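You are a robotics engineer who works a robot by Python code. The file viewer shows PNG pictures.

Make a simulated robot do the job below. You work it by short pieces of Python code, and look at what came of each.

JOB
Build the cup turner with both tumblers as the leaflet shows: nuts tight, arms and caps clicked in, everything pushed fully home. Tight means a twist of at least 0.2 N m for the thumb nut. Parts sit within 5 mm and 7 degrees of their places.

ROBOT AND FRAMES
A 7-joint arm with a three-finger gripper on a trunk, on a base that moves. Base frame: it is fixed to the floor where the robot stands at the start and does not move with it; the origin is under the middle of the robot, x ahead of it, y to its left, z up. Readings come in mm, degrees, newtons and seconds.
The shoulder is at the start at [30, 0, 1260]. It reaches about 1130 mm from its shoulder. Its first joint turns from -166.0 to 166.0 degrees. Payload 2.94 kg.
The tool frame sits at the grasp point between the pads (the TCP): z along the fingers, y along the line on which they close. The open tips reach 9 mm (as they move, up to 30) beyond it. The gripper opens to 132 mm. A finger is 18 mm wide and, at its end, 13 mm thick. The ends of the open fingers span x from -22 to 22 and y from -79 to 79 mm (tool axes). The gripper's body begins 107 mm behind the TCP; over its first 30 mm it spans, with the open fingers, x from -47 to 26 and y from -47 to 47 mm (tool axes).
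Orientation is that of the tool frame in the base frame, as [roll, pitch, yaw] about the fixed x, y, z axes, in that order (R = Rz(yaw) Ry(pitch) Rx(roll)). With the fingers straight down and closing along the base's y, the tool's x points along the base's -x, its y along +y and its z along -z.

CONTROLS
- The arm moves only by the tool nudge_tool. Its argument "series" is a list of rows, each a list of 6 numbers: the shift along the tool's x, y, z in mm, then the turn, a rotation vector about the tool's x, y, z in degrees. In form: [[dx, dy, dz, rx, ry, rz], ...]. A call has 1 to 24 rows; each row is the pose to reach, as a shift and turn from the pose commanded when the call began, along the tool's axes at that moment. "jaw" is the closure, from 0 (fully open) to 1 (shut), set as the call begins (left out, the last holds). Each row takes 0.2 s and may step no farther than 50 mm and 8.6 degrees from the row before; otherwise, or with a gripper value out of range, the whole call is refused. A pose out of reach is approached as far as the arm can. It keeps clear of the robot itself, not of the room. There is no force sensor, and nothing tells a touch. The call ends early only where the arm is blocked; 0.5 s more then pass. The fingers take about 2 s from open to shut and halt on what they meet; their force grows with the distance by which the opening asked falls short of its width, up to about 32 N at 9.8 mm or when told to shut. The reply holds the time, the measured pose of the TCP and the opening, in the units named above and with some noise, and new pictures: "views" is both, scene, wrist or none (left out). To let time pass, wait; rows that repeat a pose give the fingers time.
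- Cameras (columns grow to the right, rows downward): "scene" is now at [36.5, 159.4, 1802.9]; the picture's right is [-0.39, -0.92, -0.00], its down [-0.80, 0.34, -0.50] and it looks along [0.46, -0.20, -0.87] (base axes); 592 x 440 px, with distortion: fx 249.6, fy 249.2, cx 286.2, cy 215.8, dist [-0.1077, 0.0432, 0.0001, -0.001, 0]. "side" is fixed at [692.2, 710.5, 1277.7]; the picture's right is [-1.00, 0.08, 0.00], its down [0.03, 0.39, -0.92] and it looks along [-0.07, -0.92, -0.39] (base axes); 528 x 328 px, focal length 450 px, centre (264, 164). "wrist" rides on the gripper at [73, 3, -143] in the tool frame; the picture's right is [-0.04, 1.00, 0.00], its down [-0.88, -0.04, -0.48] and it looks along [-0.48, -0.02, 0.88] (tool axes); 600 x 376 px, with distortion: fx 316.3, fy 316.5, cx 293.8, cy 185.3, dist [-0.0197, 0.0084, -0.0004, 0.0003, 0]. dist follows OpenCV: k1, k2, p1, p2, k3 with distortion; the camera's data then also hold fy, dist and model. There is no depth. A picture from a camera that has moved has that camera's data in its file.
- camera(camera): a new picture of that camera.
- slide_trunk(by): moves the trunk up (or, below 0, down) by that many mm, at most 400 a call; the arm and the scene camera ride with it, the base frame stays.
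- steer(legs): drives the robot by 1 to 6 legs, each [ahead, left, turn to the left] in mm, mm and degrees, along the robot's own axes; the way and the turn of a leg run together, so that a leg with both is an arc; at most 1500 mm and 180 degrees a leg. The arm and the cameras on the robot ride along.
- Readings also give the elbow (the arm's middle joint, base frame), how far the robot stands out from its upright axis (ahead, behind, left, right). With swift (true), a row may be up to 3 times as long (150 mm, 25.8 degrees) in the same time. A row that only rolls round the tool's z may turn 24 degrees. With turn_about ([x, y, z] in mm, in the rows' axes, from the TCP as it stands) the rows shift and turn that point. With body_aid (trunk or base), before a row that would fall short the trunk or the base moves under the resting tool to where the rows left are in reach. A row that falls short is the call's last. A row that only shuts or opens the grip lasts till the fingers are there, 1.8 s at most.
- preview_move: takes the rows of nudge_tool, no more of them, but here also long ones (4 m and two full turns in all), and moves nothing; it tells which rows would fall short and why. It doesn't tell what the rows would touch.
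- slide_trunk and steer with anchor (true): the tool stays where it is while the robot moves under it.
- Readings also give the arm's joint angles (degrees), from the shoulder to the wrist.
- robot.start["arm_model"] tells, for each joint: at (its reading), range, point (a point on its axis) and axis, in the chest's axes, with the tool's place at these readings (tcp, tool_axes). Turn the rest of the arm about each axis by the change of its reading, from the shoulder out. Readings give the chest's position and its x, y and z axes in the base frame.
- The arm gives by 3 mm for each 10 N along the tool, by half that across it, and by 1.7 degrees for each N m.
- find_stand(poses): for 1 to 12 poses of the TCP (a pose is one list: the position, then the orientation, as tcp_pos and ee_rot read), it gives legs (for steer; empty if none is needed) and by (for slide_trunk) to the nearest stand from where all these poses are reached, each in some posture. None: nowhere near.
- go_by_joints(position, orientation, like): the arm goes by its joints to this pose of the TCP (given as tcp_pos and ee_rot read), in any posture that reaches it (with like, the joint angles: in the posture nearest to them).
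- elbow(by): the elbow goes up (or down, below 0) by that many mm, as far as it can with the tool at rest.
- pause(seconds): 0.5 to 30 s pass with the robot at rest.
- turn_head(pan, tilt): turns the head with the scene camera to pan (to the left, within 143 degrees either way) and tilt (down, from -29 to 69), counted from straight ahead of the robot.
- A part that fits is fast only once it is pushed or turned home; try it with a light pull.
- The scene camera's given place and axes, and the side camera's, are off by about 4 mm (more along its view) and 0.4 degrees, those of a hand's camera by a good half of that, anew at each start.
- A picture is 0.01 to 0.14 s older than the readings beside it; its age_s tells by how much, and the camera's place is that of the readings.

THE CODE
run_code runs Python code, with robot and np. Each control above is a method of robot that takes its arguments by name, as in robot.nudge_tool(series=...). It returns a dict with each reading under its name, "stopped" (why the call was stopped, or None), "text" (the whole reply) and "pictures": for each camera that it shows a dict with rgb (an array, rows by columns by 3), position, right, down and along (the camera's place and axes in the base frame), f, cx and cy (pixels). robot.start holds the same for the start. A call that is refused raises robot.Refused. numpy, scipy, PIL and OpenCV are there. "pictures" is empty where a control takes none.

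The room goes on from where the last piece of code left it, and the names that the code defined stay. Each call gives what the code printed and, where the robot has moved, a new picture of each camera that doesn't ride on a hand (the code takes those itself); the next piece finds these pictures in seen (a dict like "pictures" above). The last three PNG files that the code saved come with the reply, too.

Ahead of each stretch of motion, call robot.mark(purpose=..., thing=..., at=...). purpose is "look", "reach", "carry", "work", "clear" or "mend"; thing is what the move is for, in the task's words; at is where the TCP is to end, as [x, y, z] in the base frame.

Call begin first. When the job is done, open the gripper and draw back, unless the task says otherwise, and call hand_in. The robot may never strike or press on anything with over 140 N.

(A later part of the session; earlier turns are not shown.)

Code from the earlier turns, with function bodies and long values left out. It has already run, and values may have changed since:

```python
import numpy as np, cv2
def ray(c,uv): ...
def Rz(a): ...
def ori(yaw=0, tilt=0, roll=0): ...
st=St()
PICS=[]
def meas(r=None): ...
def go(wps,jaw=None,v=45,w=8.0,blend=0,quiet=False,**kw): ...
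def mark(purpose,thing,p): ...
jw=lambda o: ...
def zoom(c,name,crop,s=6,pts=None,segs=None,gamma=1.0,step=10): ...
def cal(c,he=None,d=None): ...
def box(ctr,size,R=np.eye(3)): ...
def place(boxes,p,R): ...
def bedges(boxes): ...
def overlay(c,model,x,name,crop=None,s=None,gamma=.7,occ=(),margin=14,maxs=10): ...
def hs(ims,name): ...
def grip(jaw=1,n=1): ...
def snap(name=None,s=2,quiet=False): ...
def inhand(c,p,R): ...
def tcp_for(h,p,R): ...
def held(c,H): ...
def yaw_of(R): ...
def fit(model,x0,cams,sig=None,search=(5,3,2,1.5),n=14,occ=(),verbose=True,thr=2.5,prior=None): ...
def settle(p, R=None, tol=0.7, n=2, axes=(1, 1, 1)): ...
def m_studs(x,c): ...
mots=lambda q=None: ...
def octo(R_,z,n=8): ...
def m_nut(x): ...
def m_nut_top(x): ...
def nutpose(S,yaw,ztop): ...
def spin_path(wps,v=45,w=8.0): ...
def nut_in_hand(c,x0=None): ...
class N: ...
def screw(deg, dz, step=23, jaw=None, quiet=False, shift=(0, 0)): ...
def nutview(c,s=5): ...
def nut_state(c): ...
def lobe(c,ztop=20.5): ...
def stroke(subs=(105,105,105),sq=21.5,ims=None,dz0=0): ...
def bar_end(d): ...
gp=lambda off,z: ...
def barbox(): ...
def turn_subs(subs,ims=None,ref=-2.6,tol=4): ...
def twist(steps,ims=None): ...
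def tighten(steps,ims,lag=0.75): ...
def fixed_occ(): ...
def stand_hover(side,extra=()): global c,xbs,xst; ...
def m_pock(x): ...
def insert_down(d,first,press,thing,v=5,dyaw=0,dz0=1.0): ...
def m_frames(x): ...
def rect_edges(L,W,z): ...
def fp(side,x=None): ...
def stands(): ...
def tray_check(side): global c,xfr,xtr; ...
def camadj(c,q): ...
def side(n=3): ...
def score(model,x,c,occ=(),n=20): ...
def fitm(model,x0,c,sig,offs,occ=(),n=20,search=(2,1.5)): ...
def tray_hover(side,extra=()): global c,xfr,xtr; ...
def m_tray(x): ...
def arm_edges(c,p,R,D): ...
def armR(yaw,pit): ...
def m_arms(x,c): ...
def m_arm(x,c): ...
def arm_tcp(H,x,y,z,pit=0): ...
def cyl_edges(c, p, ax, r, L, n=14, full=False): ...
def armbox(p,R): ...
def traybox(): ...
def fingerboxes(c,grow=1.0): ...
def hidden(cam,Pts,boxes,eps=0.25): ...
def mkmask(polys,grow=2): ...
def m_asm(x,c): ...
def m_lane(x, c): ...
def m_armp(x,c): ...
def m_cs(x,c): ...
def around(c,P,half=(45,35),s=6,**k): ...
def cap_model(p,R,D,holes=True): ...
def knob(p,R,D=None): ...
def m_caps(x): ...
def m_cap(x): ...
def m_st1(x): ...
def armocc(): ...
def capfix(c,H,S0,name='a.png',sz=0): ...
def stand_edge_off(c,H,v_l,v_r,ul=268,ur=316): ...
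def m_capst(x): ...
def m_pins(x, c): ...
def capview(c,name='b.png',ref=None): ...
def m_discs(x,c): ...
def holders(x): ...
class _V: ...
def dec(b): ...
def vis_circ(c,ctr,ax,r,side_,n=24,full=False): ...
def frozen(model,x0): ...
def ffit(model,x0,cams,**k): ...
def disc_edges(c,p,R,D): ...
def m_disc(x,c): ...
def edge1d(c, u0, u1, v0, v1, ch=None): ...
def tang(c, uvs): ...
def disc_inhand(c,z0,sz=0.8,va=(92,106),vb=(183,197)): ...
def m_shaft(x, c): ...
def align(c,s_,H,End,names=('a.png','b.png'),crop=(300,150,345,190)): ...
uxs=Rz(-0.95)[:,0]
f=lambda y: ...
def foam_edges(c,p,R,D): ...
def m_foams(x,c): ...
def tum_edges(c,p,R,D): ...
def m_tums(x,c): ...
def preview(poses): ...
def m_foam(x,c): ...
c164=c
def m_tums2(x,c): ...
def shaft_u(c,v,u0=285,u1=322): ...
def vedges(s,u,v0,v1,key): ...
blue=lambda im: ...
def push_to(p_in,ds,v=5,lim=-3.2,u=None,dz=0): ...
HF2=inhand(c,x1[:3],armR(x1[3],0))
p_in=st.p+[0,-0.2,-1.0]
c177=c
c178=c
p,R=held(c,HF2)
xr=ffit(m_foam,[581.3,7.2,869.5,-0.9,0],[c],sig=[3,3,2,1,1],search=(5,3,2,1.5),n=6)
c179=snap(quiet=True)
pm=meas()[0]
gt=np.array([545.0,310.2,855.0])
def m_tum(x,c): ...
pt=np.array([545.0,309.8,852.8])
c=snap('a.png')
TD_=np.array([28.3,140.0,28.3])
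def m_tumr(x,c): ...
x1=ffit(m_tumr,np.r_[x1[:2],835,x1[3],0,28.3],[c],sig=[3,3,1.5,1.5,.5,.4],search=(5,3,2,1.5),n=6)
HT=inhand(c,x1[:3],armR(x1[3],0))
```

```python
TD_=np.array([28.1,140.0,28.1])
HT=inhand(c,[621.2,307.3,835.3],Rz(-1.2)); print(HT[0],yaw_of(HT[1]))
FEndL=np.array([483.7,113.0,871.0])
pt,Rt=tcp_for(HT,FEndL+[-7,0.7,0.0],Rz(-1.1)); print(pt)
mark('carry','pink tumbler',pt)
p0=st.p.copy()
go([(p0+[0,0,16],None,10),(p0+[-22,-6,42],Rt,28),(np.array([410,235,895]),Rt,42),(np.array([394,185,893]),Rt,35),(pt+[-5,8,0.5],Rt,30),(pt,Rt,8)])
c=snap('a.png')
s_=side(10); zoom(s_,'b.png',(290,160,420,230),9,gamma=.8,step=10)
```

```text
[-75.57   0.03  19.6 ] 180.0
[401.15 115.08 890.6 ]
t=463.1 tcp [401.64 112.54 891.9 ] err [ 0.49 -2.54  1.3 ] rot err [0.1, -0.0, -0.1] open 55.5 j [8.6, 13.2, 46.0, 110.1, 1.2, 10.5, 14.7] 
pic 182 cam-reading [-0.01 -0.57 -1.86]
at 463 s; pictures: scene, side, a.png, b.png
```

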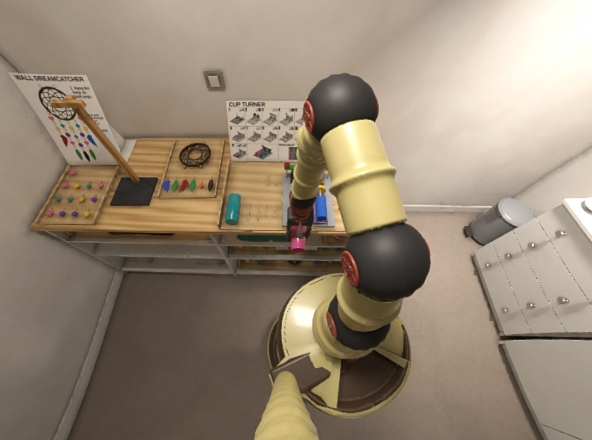

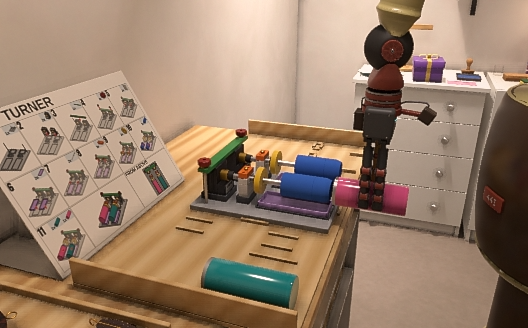

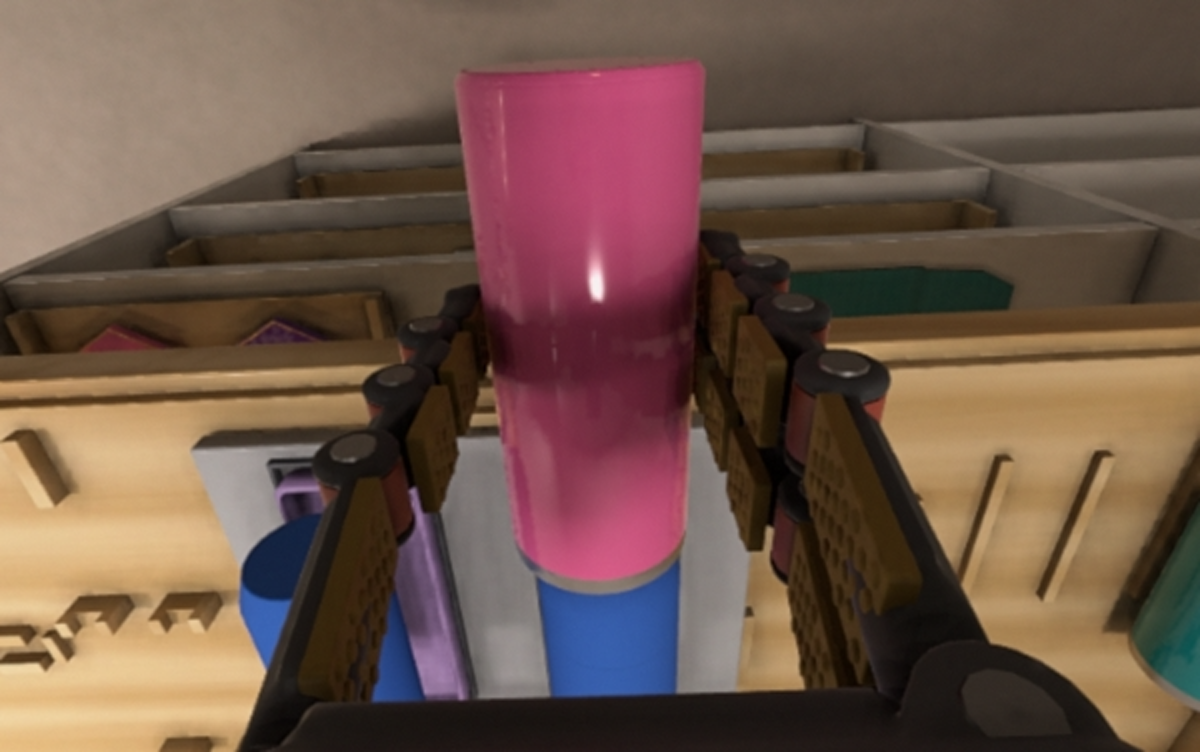

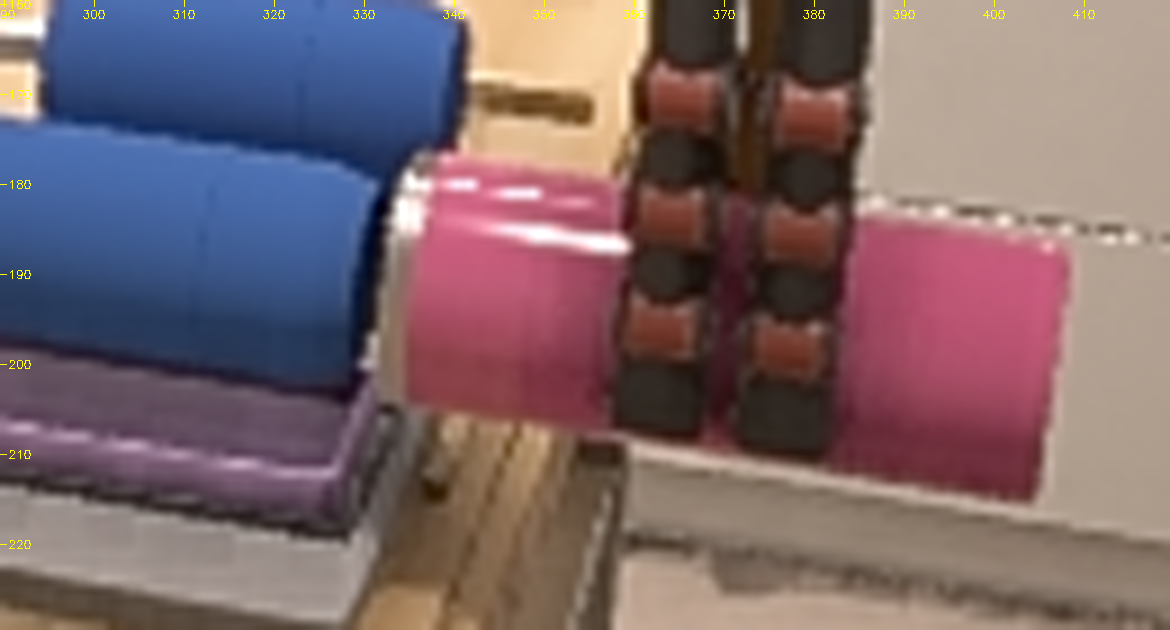

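```python
def hedges(c,v,u0,u1,key):
    im=np.asarray(c['rgb'],float)[v-1:v+2,u0:u1].mean(0); m=key(im); thr=(np.percentile(m,75)+min(m[:3].mean(),m[-3:].mean())*0+ (m[:3].mean()+m[-3:].mean())/2)/2; k=np.where(m>thr)[0]; a,b=k[0],k[-1]
    return u0+a-(m[a]-thr)/(m[a]-m[a-1]), u0+b+(m[b]-thr)/(m[b]-m[b+1])
def axis_from(c,uva,uvb,z=None,Y=None):
    d=ray(c,uva)[1]+ray(c,uvb)[1]; o=np.array(c['position'])
    return o+d*((z-o[2])/d[2] if z is not None else (Y-o[1])/d[1])
pink=lambda im:(im[:,0]+im[:,2]-2*im[:,1])/(im.sum(1)/3+15)
p,R=held(c,HT); print('held',p)
for v in(300,315,330,340):
    a,b=hedges(c,v,258,352,blue); print('foam',v,round(a,1),round(b,1),axis_from(c,(a,v),(b,v),z=p[2]))
for v in(50,90,245,260):
    a,b=hedges(c,v,222 if v<100 else 250,360 if v<100 else 352,pink); print('tumbler',v,round(a,1),round(b,1),axis_from(c,(a,v),(b,v),z=p[2]))
for u in(340,345,350,355,388,395,400):
    a,b=vedges(s_,u,170 if u<360 else 176,(212 if u<360 else 222),pink); print('tumbler',u,round(a,1),round(b,1),axis_from(s_,(u,a),(u,b),Y=113))
xq=ffit(m_foam,[583.3,111.5,871,-0.95,0],[c,s_],sig=[1,3,3,1,1],search=(3,2,1.5),n=6,occ=place([box([-70,0,0],[142,58,58])],p,R))
print('foam end',xq[:3]-armR(xq[3],xq[4])[:,0]*99.6)
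overlay(s_,m_foam,xq,'a.png',crop=(275,165,345,210),s=14,gamma=.8)
```

```text
held [477.19 111.06 872.3 ]
foam 300 269.7 338.6 [511.31 112.44 872.3 ]
foam 315 271.7 338.2 [527.31 112.21 872.3 ]
foam 330 273.5 337.7 [544.46 111.95 872.3 ]
foam 340 274.7 337.4 [556.59 111.74 872.3 ]
tumbler 50 230.0 351.3 [344.21 114.28 872.3 ]
tumbler 90 234.5 349.5 [362.69 113.69 872.3 ]
tumbler 245 254.5 342.3 [460.57 111.18 872.3 ]
tumbler 260 256.2 341.5 [473.24 110.78 872.3 ]
tumbler 340 175.7 204.8 [465.85 113.   875.29]
tumbler 345 177.9 205.7 [455.75 113.   873.51]
tumbler 350 178.7 206.4 [445.83 113.   873.47]
tumbler 355 179.4 207.6 [435.96 113.   873.1 ]
tumbler 388 184.2 212.5 [372.5  113.   873.06]
tumbler 395 185.0 213.4 [359.42 113.   873.39]
tumbler 400 185.7 214.3 [350.1  113.   873.25]
fit [584.07 111.44 871.03  -0.74   0.46] sd [0.38 0.53 0.65 0.52 0.59] n [20, 166] med px [0.31, 0.14]
foam end [484.48 112.72 871.82]
at 463 s; pictures: a.png
```

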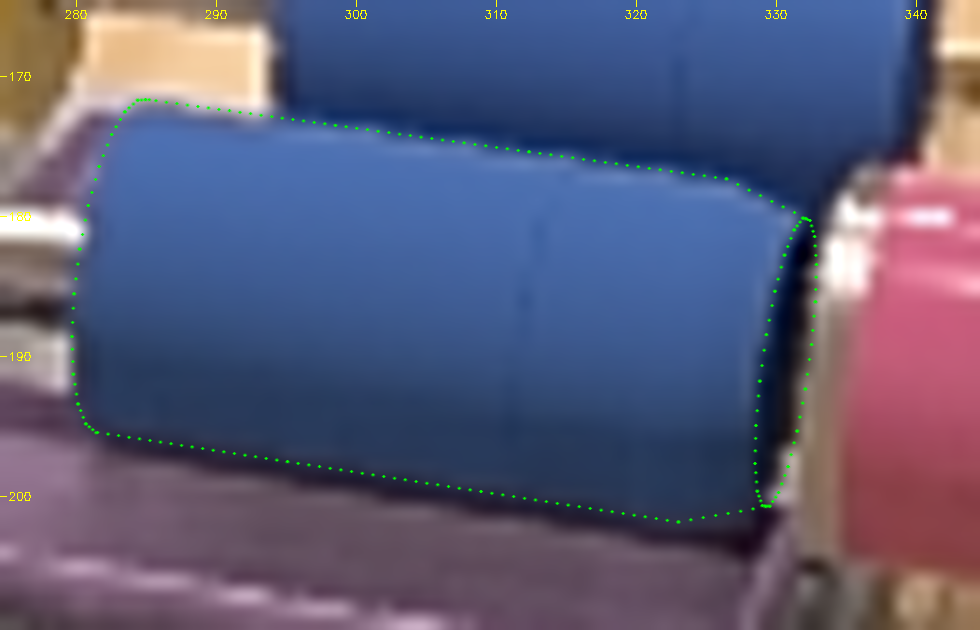

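```python
p_in=st.p+[0,1.2,-0.5]; m0=meas()[0]; Rg=Rz(0.55)@st.R
mark('work','pink tumbler',m0+uxs*144)
go([(p_in+uxs*4,Rg,4),(p_in+uxs*32,None,4.7)])
e=meas()[0]-st.p
if e[0]>-3.0: go([(p_in+uxs*80+[0,0,-0.3],None,10)])
c=snap('a.png')
s_=side(6); zoom(s_,'b.png',(250,150,390,220),8,gamma=.8,step=10)
```

```text
t=465.1 tcp [431.88 113.37 890.5 ] err [-1.27 -2.38  0.4 ] rot err [-0.0, -0.0, -0.25] open 55.5 j [9.4, 15.9, 44.5, 106.2, 0.7, 13.1, 13.9] 
t=466.5 tcp [481.   112.32 890.  ] err [-0.14 -2.64  0.2 ] rot err [0.0, 0.1, -0.25] open 55.5 j [11.0, 19.9, 42.0, 100.2, 0.6, 17.6, 12.4] 
pic 183 cam-reading [ 1.65 -0.4  -0.76]
at 466 s; pictures: scene, side, a.png, b.png
```

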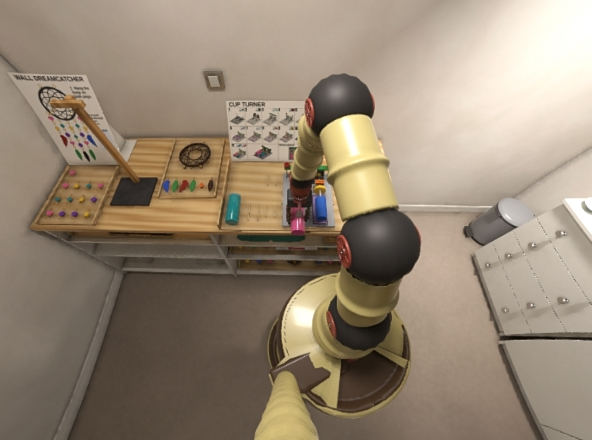

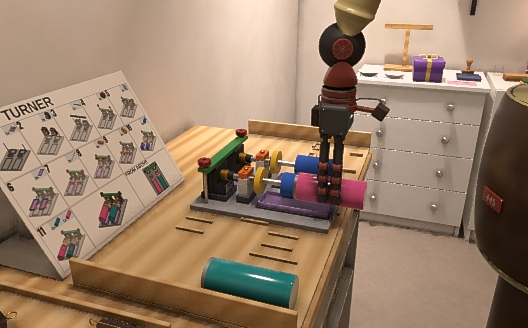

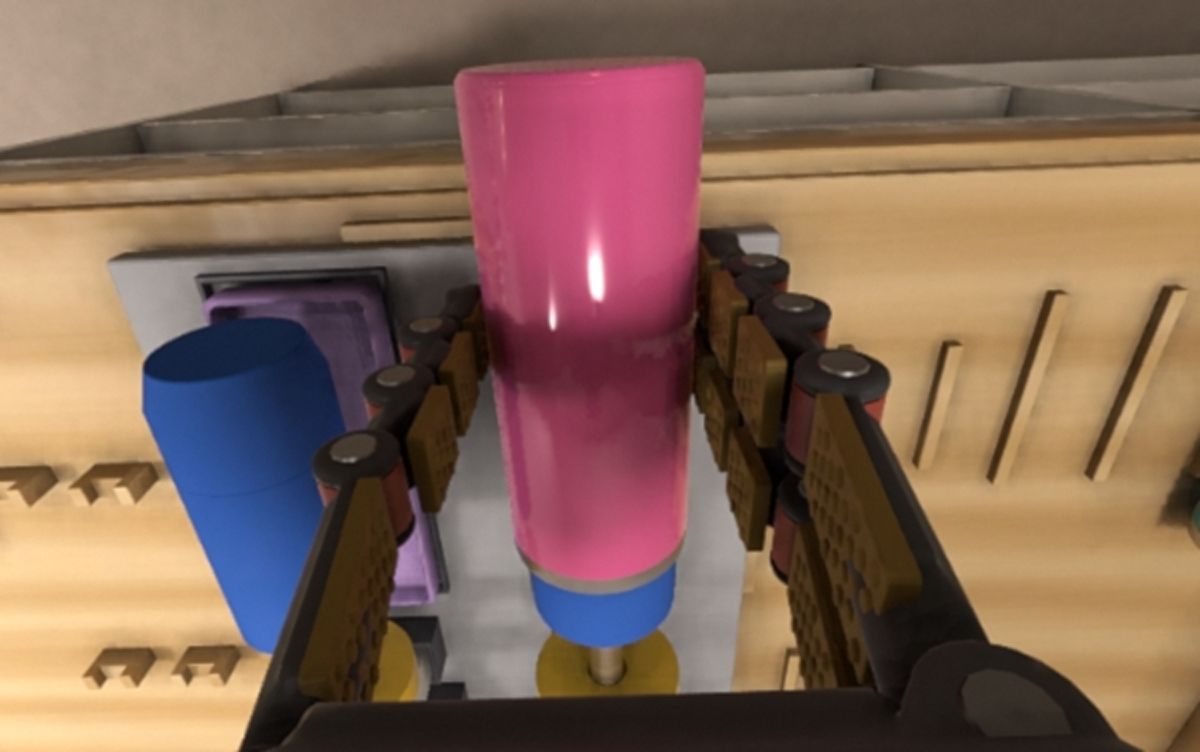

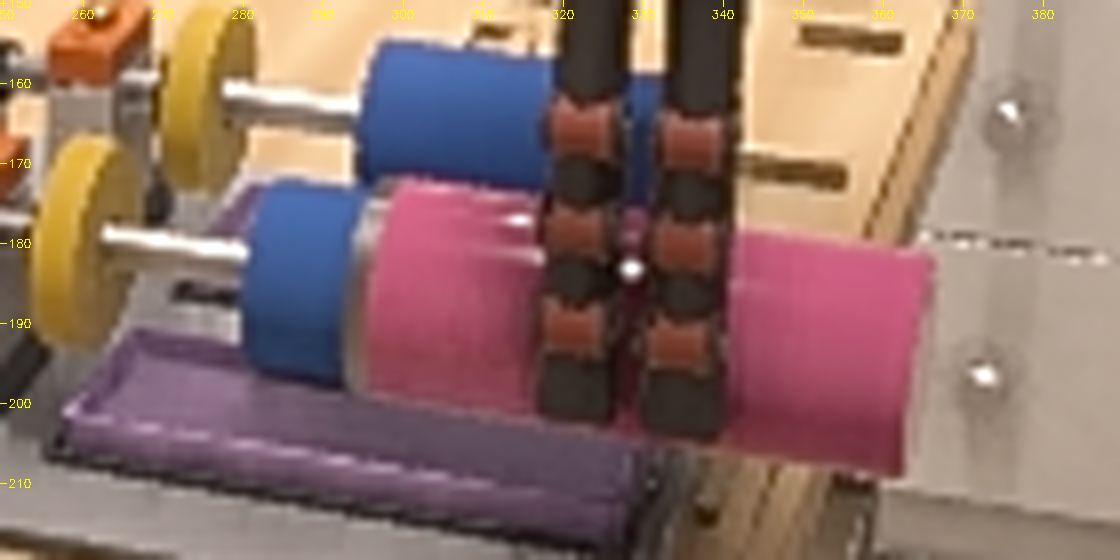

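```python
go([(p_in+uxs*130+[0,0,-0.4],None,12),(p_in+uxs*139+[0,0,-0.5],None,4.5)])
ca=snap(quiet=True); print(held(ca,HT)[0])
d=139
while (meas()[0]-st.p)[0]>-3.4 and d<151:
    d+=3.5 if (meas()[0]-st.p)[0]>-2 else 2.0
    go([(p_in+uxs*d+[0,0,-0.5],None,2)])
c=snap('a.png'); c185=c; print(d,held(c,HT)[0])
s_=side(6); zoom(s_,'b.png',(225,150,365,220),8,gamma=.8,step=10)
```

```text
t=468.5 tcp [540.36 112.51 890.3 ] err [ 0.24 -1.46  0.7 ] rot err [-0.0, -0.0, -0.25] open 55.5 j [12.4, 25.4, 38.8, 92.5, 0.5, 23.0, 11.1] 
[615.92 111.53 870.7 ]
t=469.1 tcp [543.58 110.85 890.5 ] err [-0.04 -3.07  0.9 ] rot err [0.0, 0.1, -0.25] open 55.5 j [12.5, 25.7, 38.6, 92.0, 0.5, 23.4, 11.0] 
t=469.8 tcp [545.35 112.05 891.5 ] err [-1.77 -1.81  1.9 ] rot err [0.0, 0.3, -0.35] open 55.5 j [12.6, 26.1, 38.4, 91.6, 0.6, 23.9, 10.9] 
t=470.2 tcp [545.59 112.26 891.7 ] err [-5.04 -1.54  2.1 ] rot err [-0.2, 0.4, -0.05] open 55.5 j [12.6, 26.3, 38.3, 91.4, 0.5, 24.2, 11.0] 
pic 185 cam-reading [ 1.38 -0.77 -1.2 ]
149.5 [621.01 111.47 871.57]
at 470 s; pictures: scene, side, a.png, b.png
```

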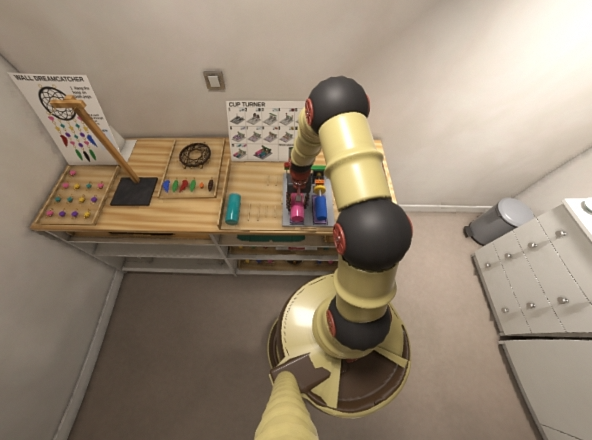

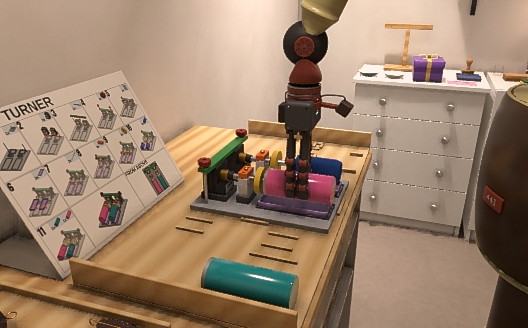

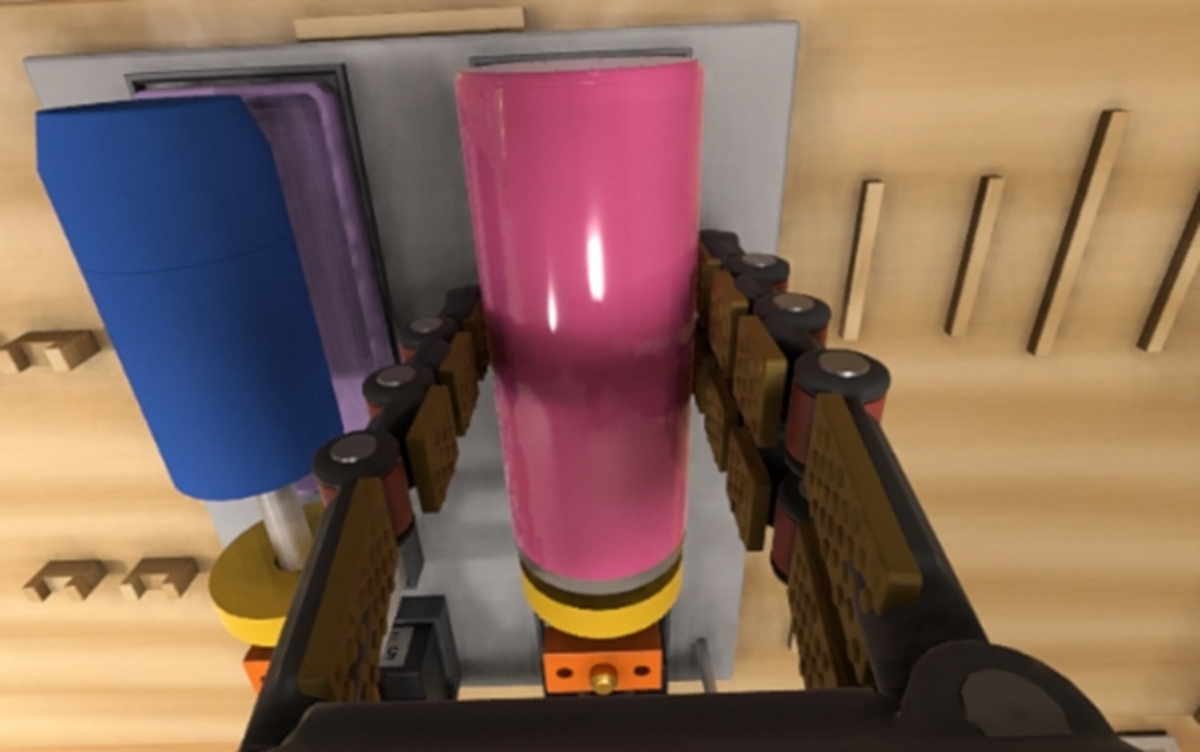

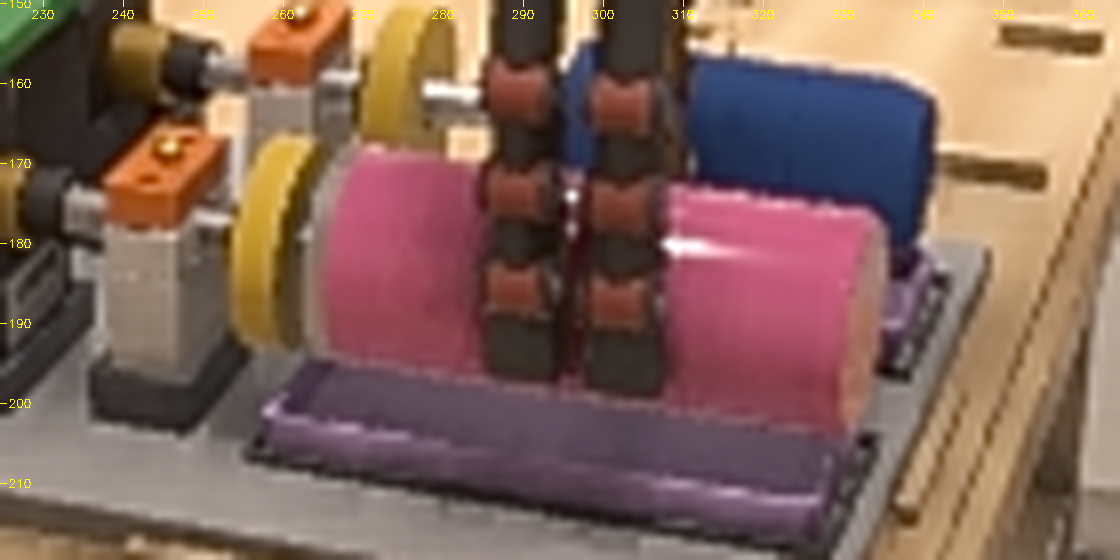

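```python
c180,c181=cal(PICS[180]),cal(PICS[181])
zoom(c180,'a.png',(440,0,600,280),3,gamma=.8); zoom(c181,'b.png',(470,60,600,345),3,gamma=.8)
def m_wall(x):
    # inner face Y at X=600, top z, thickness, yaw
    B=[box(np.array([600,x[0],0])+Rz(x[3])@[60,x[2]/2,(808.5+x[1])/2],[330,x[2],x[1]-808.5],Rz(x[3]))]
    return [e for e in bedges(B) if abs(e[0][0]-e[1][0])>100],B
tocc=place([box([-70,0,0],[140,56,56])],[621.3,399.8,836.5],Rz(-1.2))
xw=fit(m_wall,[449,851,8,0],[c180,c181,c164,cal(PICS[174])],sig=[4,4,3,1],occ=tocc,search=(5,3,2,1.5),n=40)
overlay(c180,m_wall,xw,'a.png',crop=(370,0,600,300),s=3,occ=tocc); overlay(c164,m_wall,xw,'b.png',crop=(440,100,600,376),s=3,occ=tocc)
xq=ffit(m_tum,[621.3,399.8,835,-1.2,0],[c180,c181],sig=[2,2,1,1,0],search=(3,2,1.5),n=6); print(xq[:3]+Rz(xq[3])@[-75,0,0])
```

```text
fit [449.13 851.75   8.86  -0.61] sd [0.28 0.37 0.23 0.1 ] n [21, 21, 12, 15] med px [0.5, 0.38, 0.57, 0.13]
fit [622.23 399.18 834.38  -1.12   0.  ] sd [0.05 0.41 0.48 0.12] n [125, 129] med px [0.5, 0.61]
[547.25 400.64 834.38]
at 470 s; pictures: a.png, b.png
```

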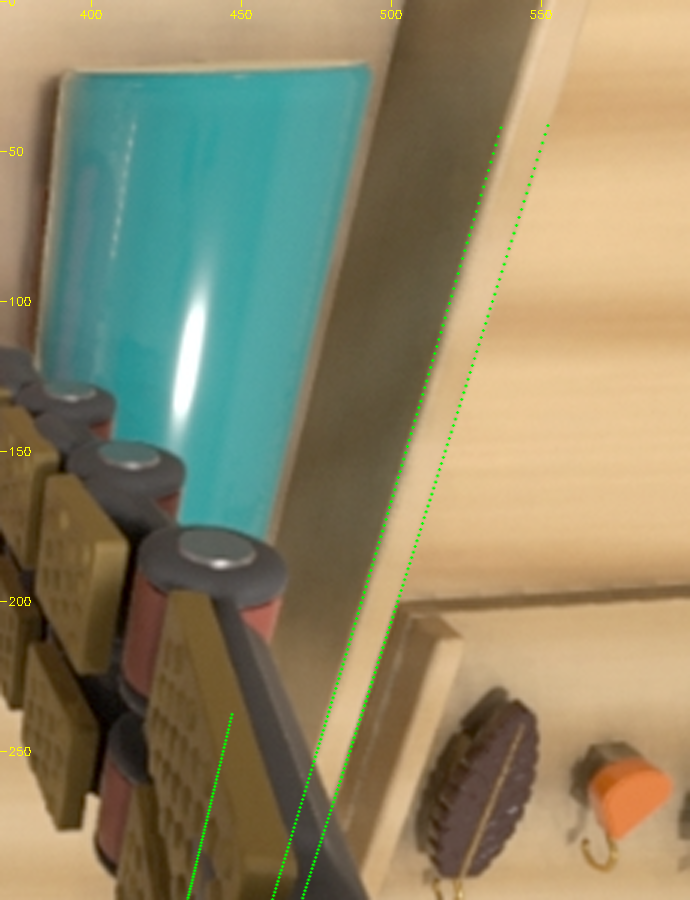

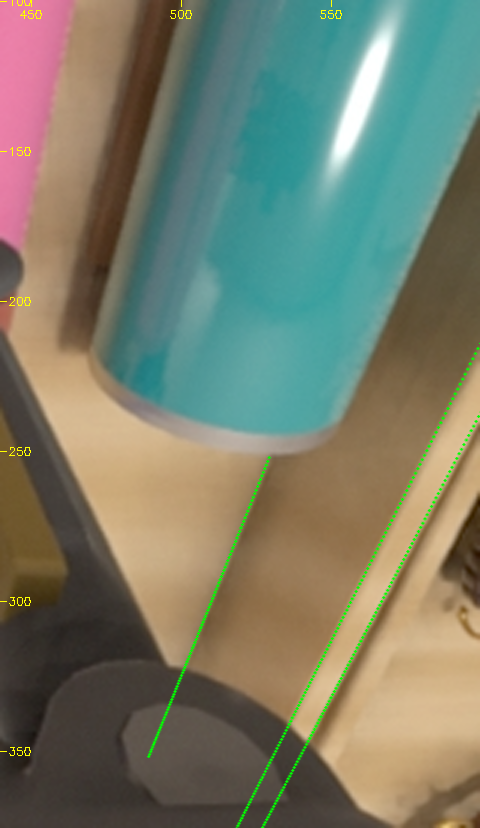

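```python
pm=meas()[0]
mark('clear','pink tumbler',[pm[0],pm[1],935])
go([(np.array([pm[0]+1.2,st.p[1]-0.3,st.p[2]]),None)],jaw=jw(64),quiet=True); grip(jw(64))
go([(np.array([pm[0]+1.2,st.p[1],934]),None,15)],quiet=True)
Rg=ori(-1.15,0,10); zt=Rg[:,2]
ax_t=np.array([546.5,400.7,836.0]); gt=ax_t-zt*19.5
mark('reach','teal tumbler',gt)
go([(np.array([546,230,940]),ori(-1.1,0,4),45),(gt-zt*66+[0,-8,0],Rg,45),(gt-zt*42,Rg,20)])
c=snap('a.png')
x1=ffit(m_tum,[622,399.2,835,-1.15,0],[c],sig=[3,3,1.5,1.5,0],search=(4,3,2,1.5),n=6)
print(inhand(c,x1[:3]+Rz(x1[3])@[-75.5,0,0],np.eye(3))[0])
overlay(c,m_tum,x1,'b.png')
s_=side(6); zoom(s_,'c.png',(225,150,365,220),8,gamma=.8,step=10)
```

```text
t=471.7 tcp [546.68 111.75 890.  ] err [-0.11 -1.75  0.4 ] rot err [0.1, -0.0, 0.15] open 64.0 j [12.6, 25.9, 38.5, 91.7, 0.7, 23.6, 10.4] 
t=475.5 tcp [545.96 391.26 899.8 ] err [-0.32  1.24  3.23] rot err [0.01, 0.3, 0.35] open 64.0 j [-9.3, 34.5, 33.7, 78.8, 18.4, 28.3, 17.6] 
pic 186 cam-reading [ 0.07 -0.67 -0.77]
fit [621.69 398.63 835.18  -1.09   0.  ] sd [0.07 0.16 0.19 0.11] n [198] med px [0.24]
[-0.46 -2.56 65.17]
at 476 s; pictures: scene, side, a.png, b.png, c.png
```

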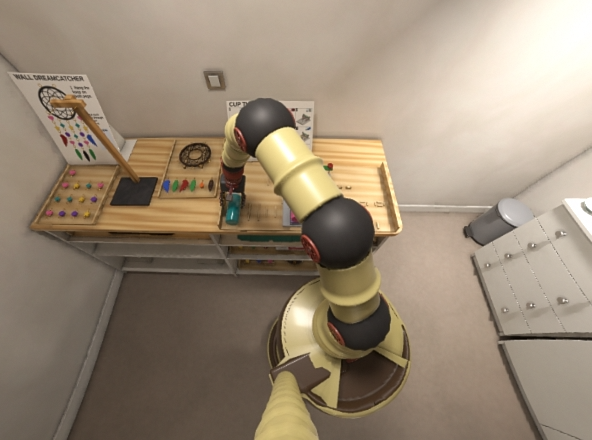

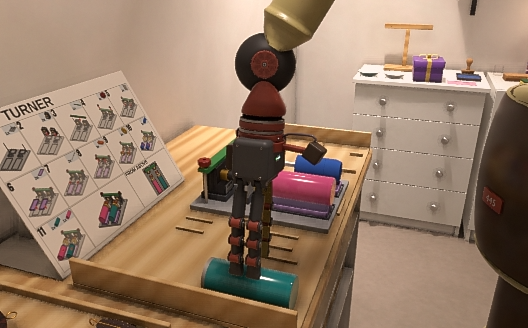

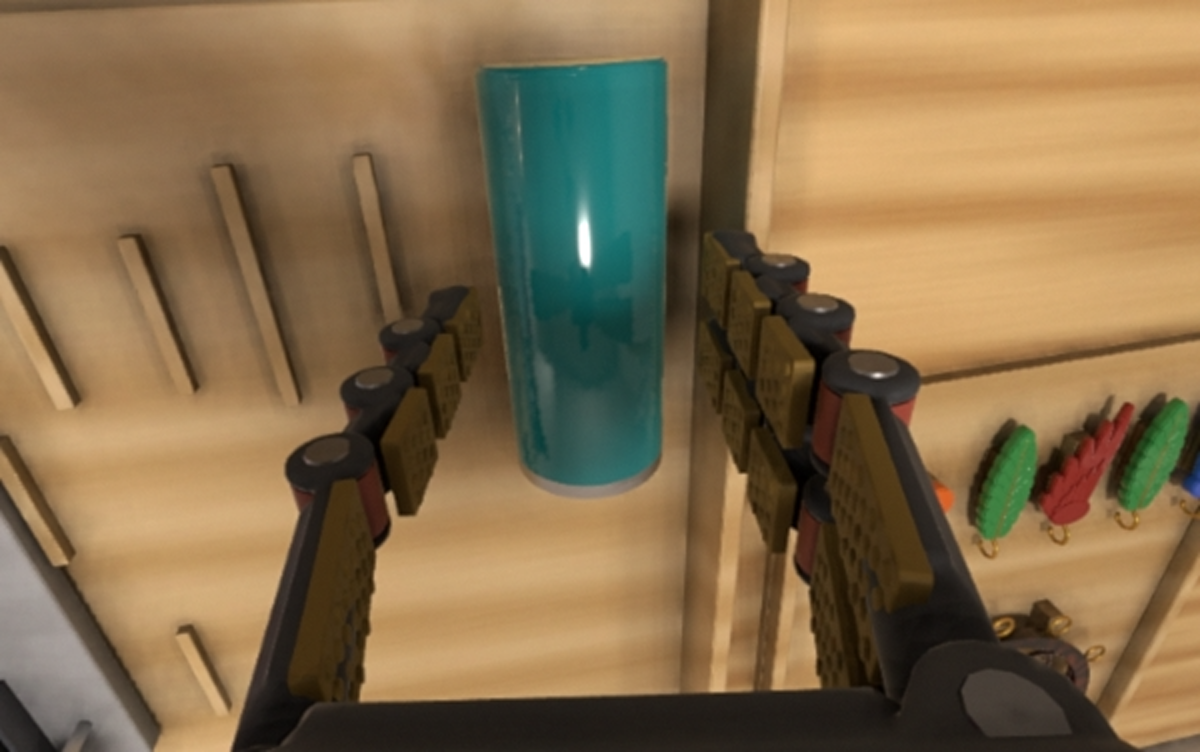

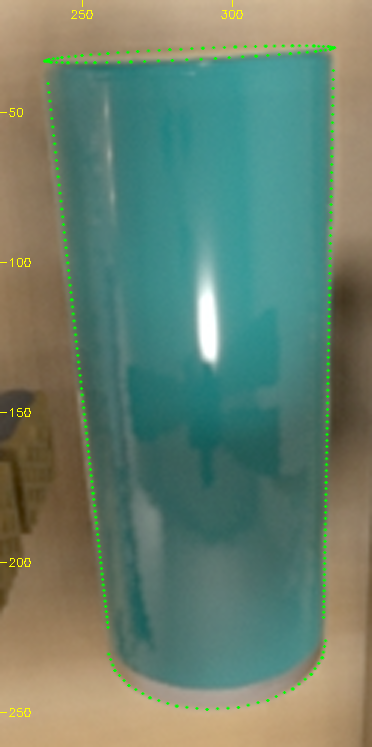

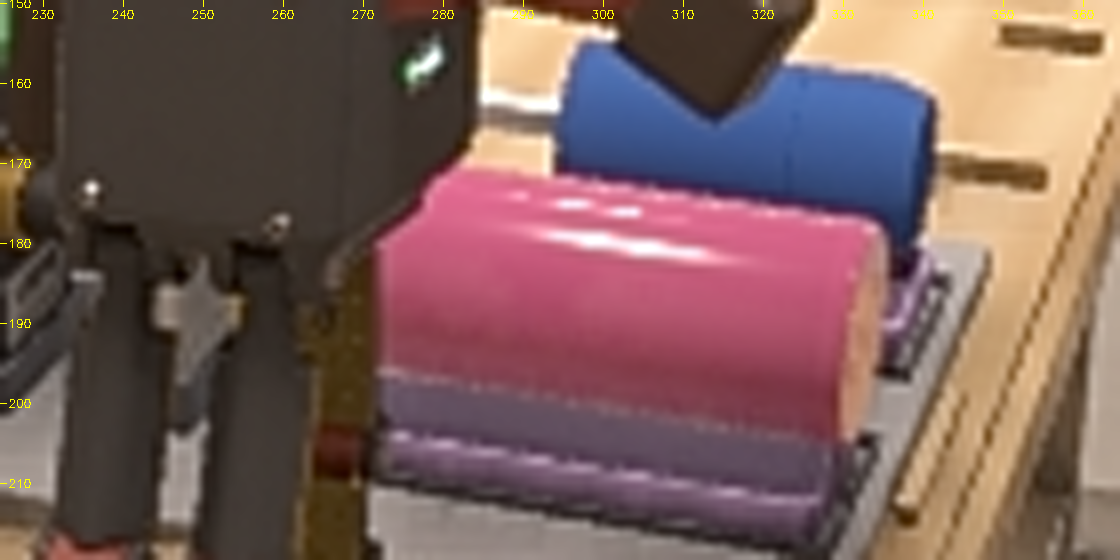

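```python
go([(st.p+st.R@np.array([0,-2.2,10]),None,10),(st.p+st.R@np.array([0,-2.2,26]),None,10)])
c=snap()
x1=ffit(m_tum,x1,[c],sig=[3,3,1.5,1.5,0],search=(4,3,2,1.5),n=6)
h=inhand(c,x1[:3]+Rz(x1[3])@[-75.5,0,0],np.eye(3))[0]; print(h)
overlay(c,m_tum,x1,'b.png',crop=(200,10,400,290),s=3)
```

```text
t=477.2 tcp [547.37 392.3  871.3 ] err [ 1.03 -0.07  0.72] rot err [0.01, 0.3, 0.25] open 64.0 j [-9.2, 37.1, 34.5, 77.2, 19.4, 26.7, 16.3] 
pic 187 cam-reading [-0.24 -1.07  0.38]
fit [622.21 399.99 833.76  -1.18   0.  ] sd [0.06 0.13 0.14 0.09] n [206] med px [0.29]
[ 0.59  2.58 38.58]
at 477 s; pictures: scene, side, b.png
```

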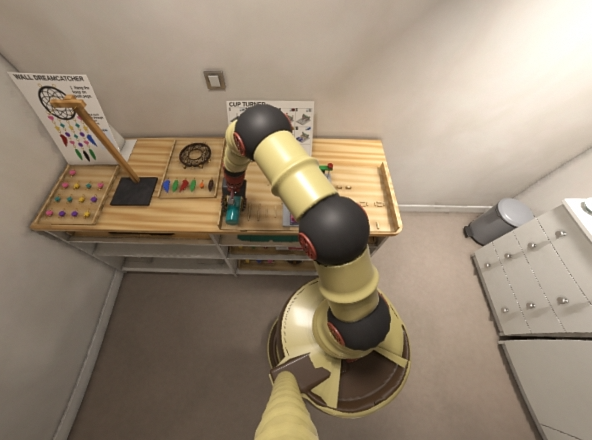

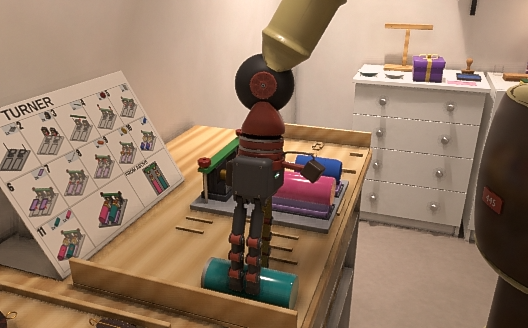

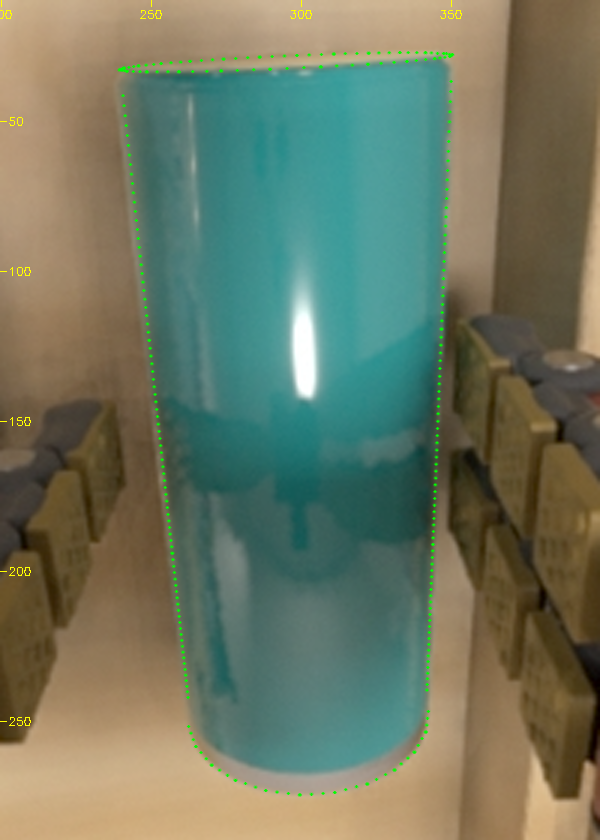

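```python
go([(st.p+st.R@np.array([0,0.9,18.3]),None,6)])
grip(1)
c=snap('a.png')
hs([zoom(k,None,(215,15,370,305),3,gamma=.8) for k in(c181,c)],'b.png')
```

```text
t=478.4 tcp [545.77 395.75 854.2 ] err [-0.64 -0.68  1.49] rot err [0.01, 0.3, 0.35] open 64.0 j [-9.6, 39.1, 34.8, 75.9, 20.0, 25.8, 16.0] 
t=479.8 tcp [545.89 395.48 854.  ] err [-0.52 -0.96  1.29] rot err [-0.1, -0.1, 0.25] open 56.3 j [-9.7, 39.1, 34.7, 76.0, 19.3, 25.6, 16.8] 
pic 188 cam-reading [-0.14  0.35 -0.1 ]
at 480 s; pictures: scene, side, a.png, b.png
```

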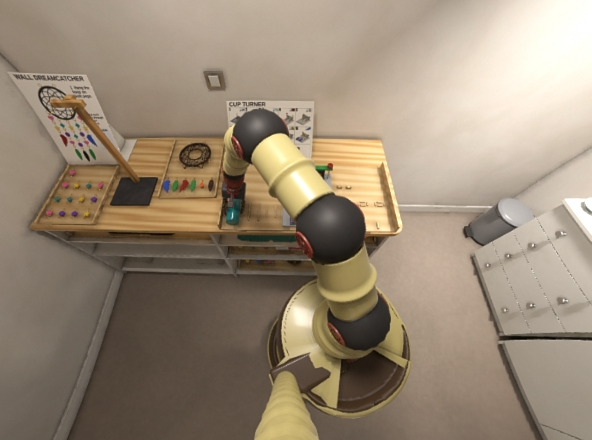

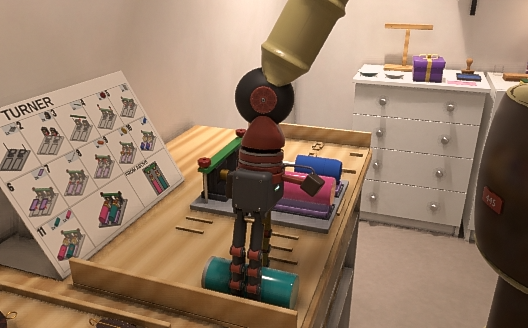

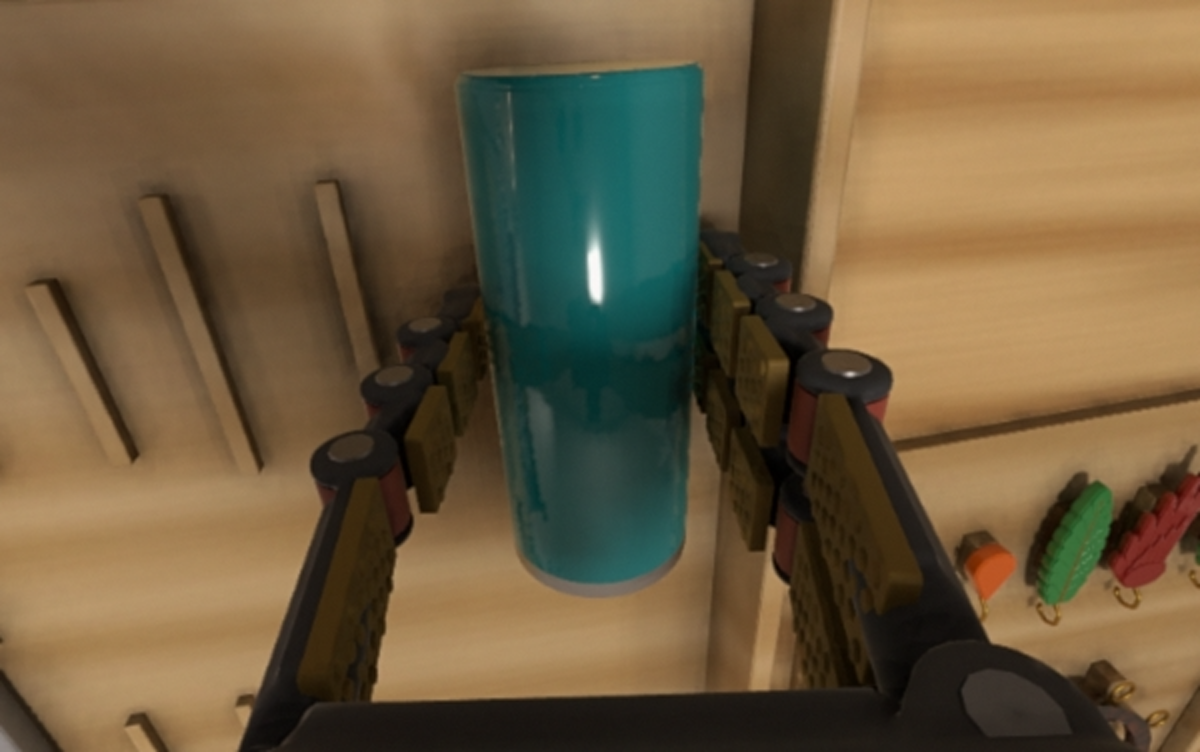

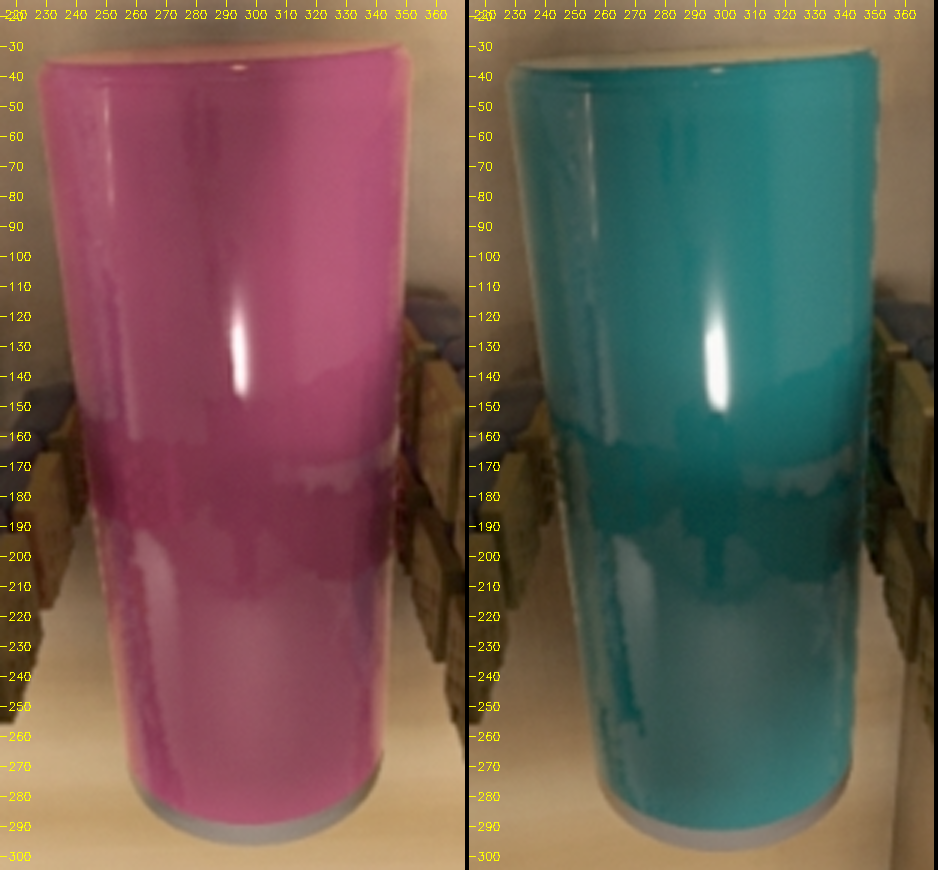

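```python
HT2=(np.array([-76.5,0,18.9]),HT[1].copy())
FEndR=np.array([482.1,8.2,869.9])
pt,Rt=tcp_for(HT2,FEndR+[-7,1.2,0.0],Rz(-0.75)); print(pt)
mark('carry','teal tumbler',pt)
p0=st.p.copy(); R_=st.R.copy()
go([(p0-R_[:,2]*18,None,10),(p0+[-18,-22,44],ori(-1,0,7),28),(np.array([405,250,895]),Rt,45),(np.array([390,185,893]),Rt,45),(np.array([390,45,891]),Rt,45),(pt+[-5,8,0.5],Rt,30),(pt,Rt,8)])
c=snap('a.png')
s_=side(10); zoom(s_,'b.png',(290,140,420,210),9,gamma=.8,step=10)
teal=lambda im:((im[:,1]+im[:,2])/2-im[:,0])/(im.sum(1)/3+15)
p,R=held(c,HT2); print('held',p)
for v in(303,315,330,340):
    a,b=hedges(c,v,258,352,blue); print('foam',v,round(a,1),round(b,1),axis_from(c,(a,v),(b,v),z=p[2]))
for v in(50,90,245,260):
    a,b=hedges(c,v,222 if v<100 else 250,360 if v<100 else 352,teal); print('tumbler',v,round(a,1),round(b,1),axis_from(c,(a,v),(b,v),z=p[2]))
```

```text
[398.61  10.37 888.8 ]
t=484.2 tcp [399.99   9.93 889.1 ] err [ 1.39 -0.44  0.3 ] rot err [0.0, 0.1, 0.15] open 56.3 j [23.9, 12.1, 46.8, 111.8, 1.2, 9.2, -1.2] 
pic 189 cam-reading [ 0.34 -1.56  0.49]
held [476.46   9.16 870.07]
foam 303 266.5 335.5 [511.71   8.54 870.07]
foam 315 267.8 334.9 [524.5    8.27 870.07]
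foam 330 269.7 334.4 [541.52   8.09 870.07]
foam 340 270.8 333.9 [553.54   7.84 870.07]
tumbler 50 231.7 350.2 [342.49  11.17 870.07]
tumbler 90 235.1 349.3 [360.9   10.73 870.07]
tumbler 245 259.9 340.8 [458.43  10.39 870.07]
tumbler 260 261.7 339.7 [471.02  10.07 870.07]
at 484 s; pictures: scene, side, a.png, b.png
```

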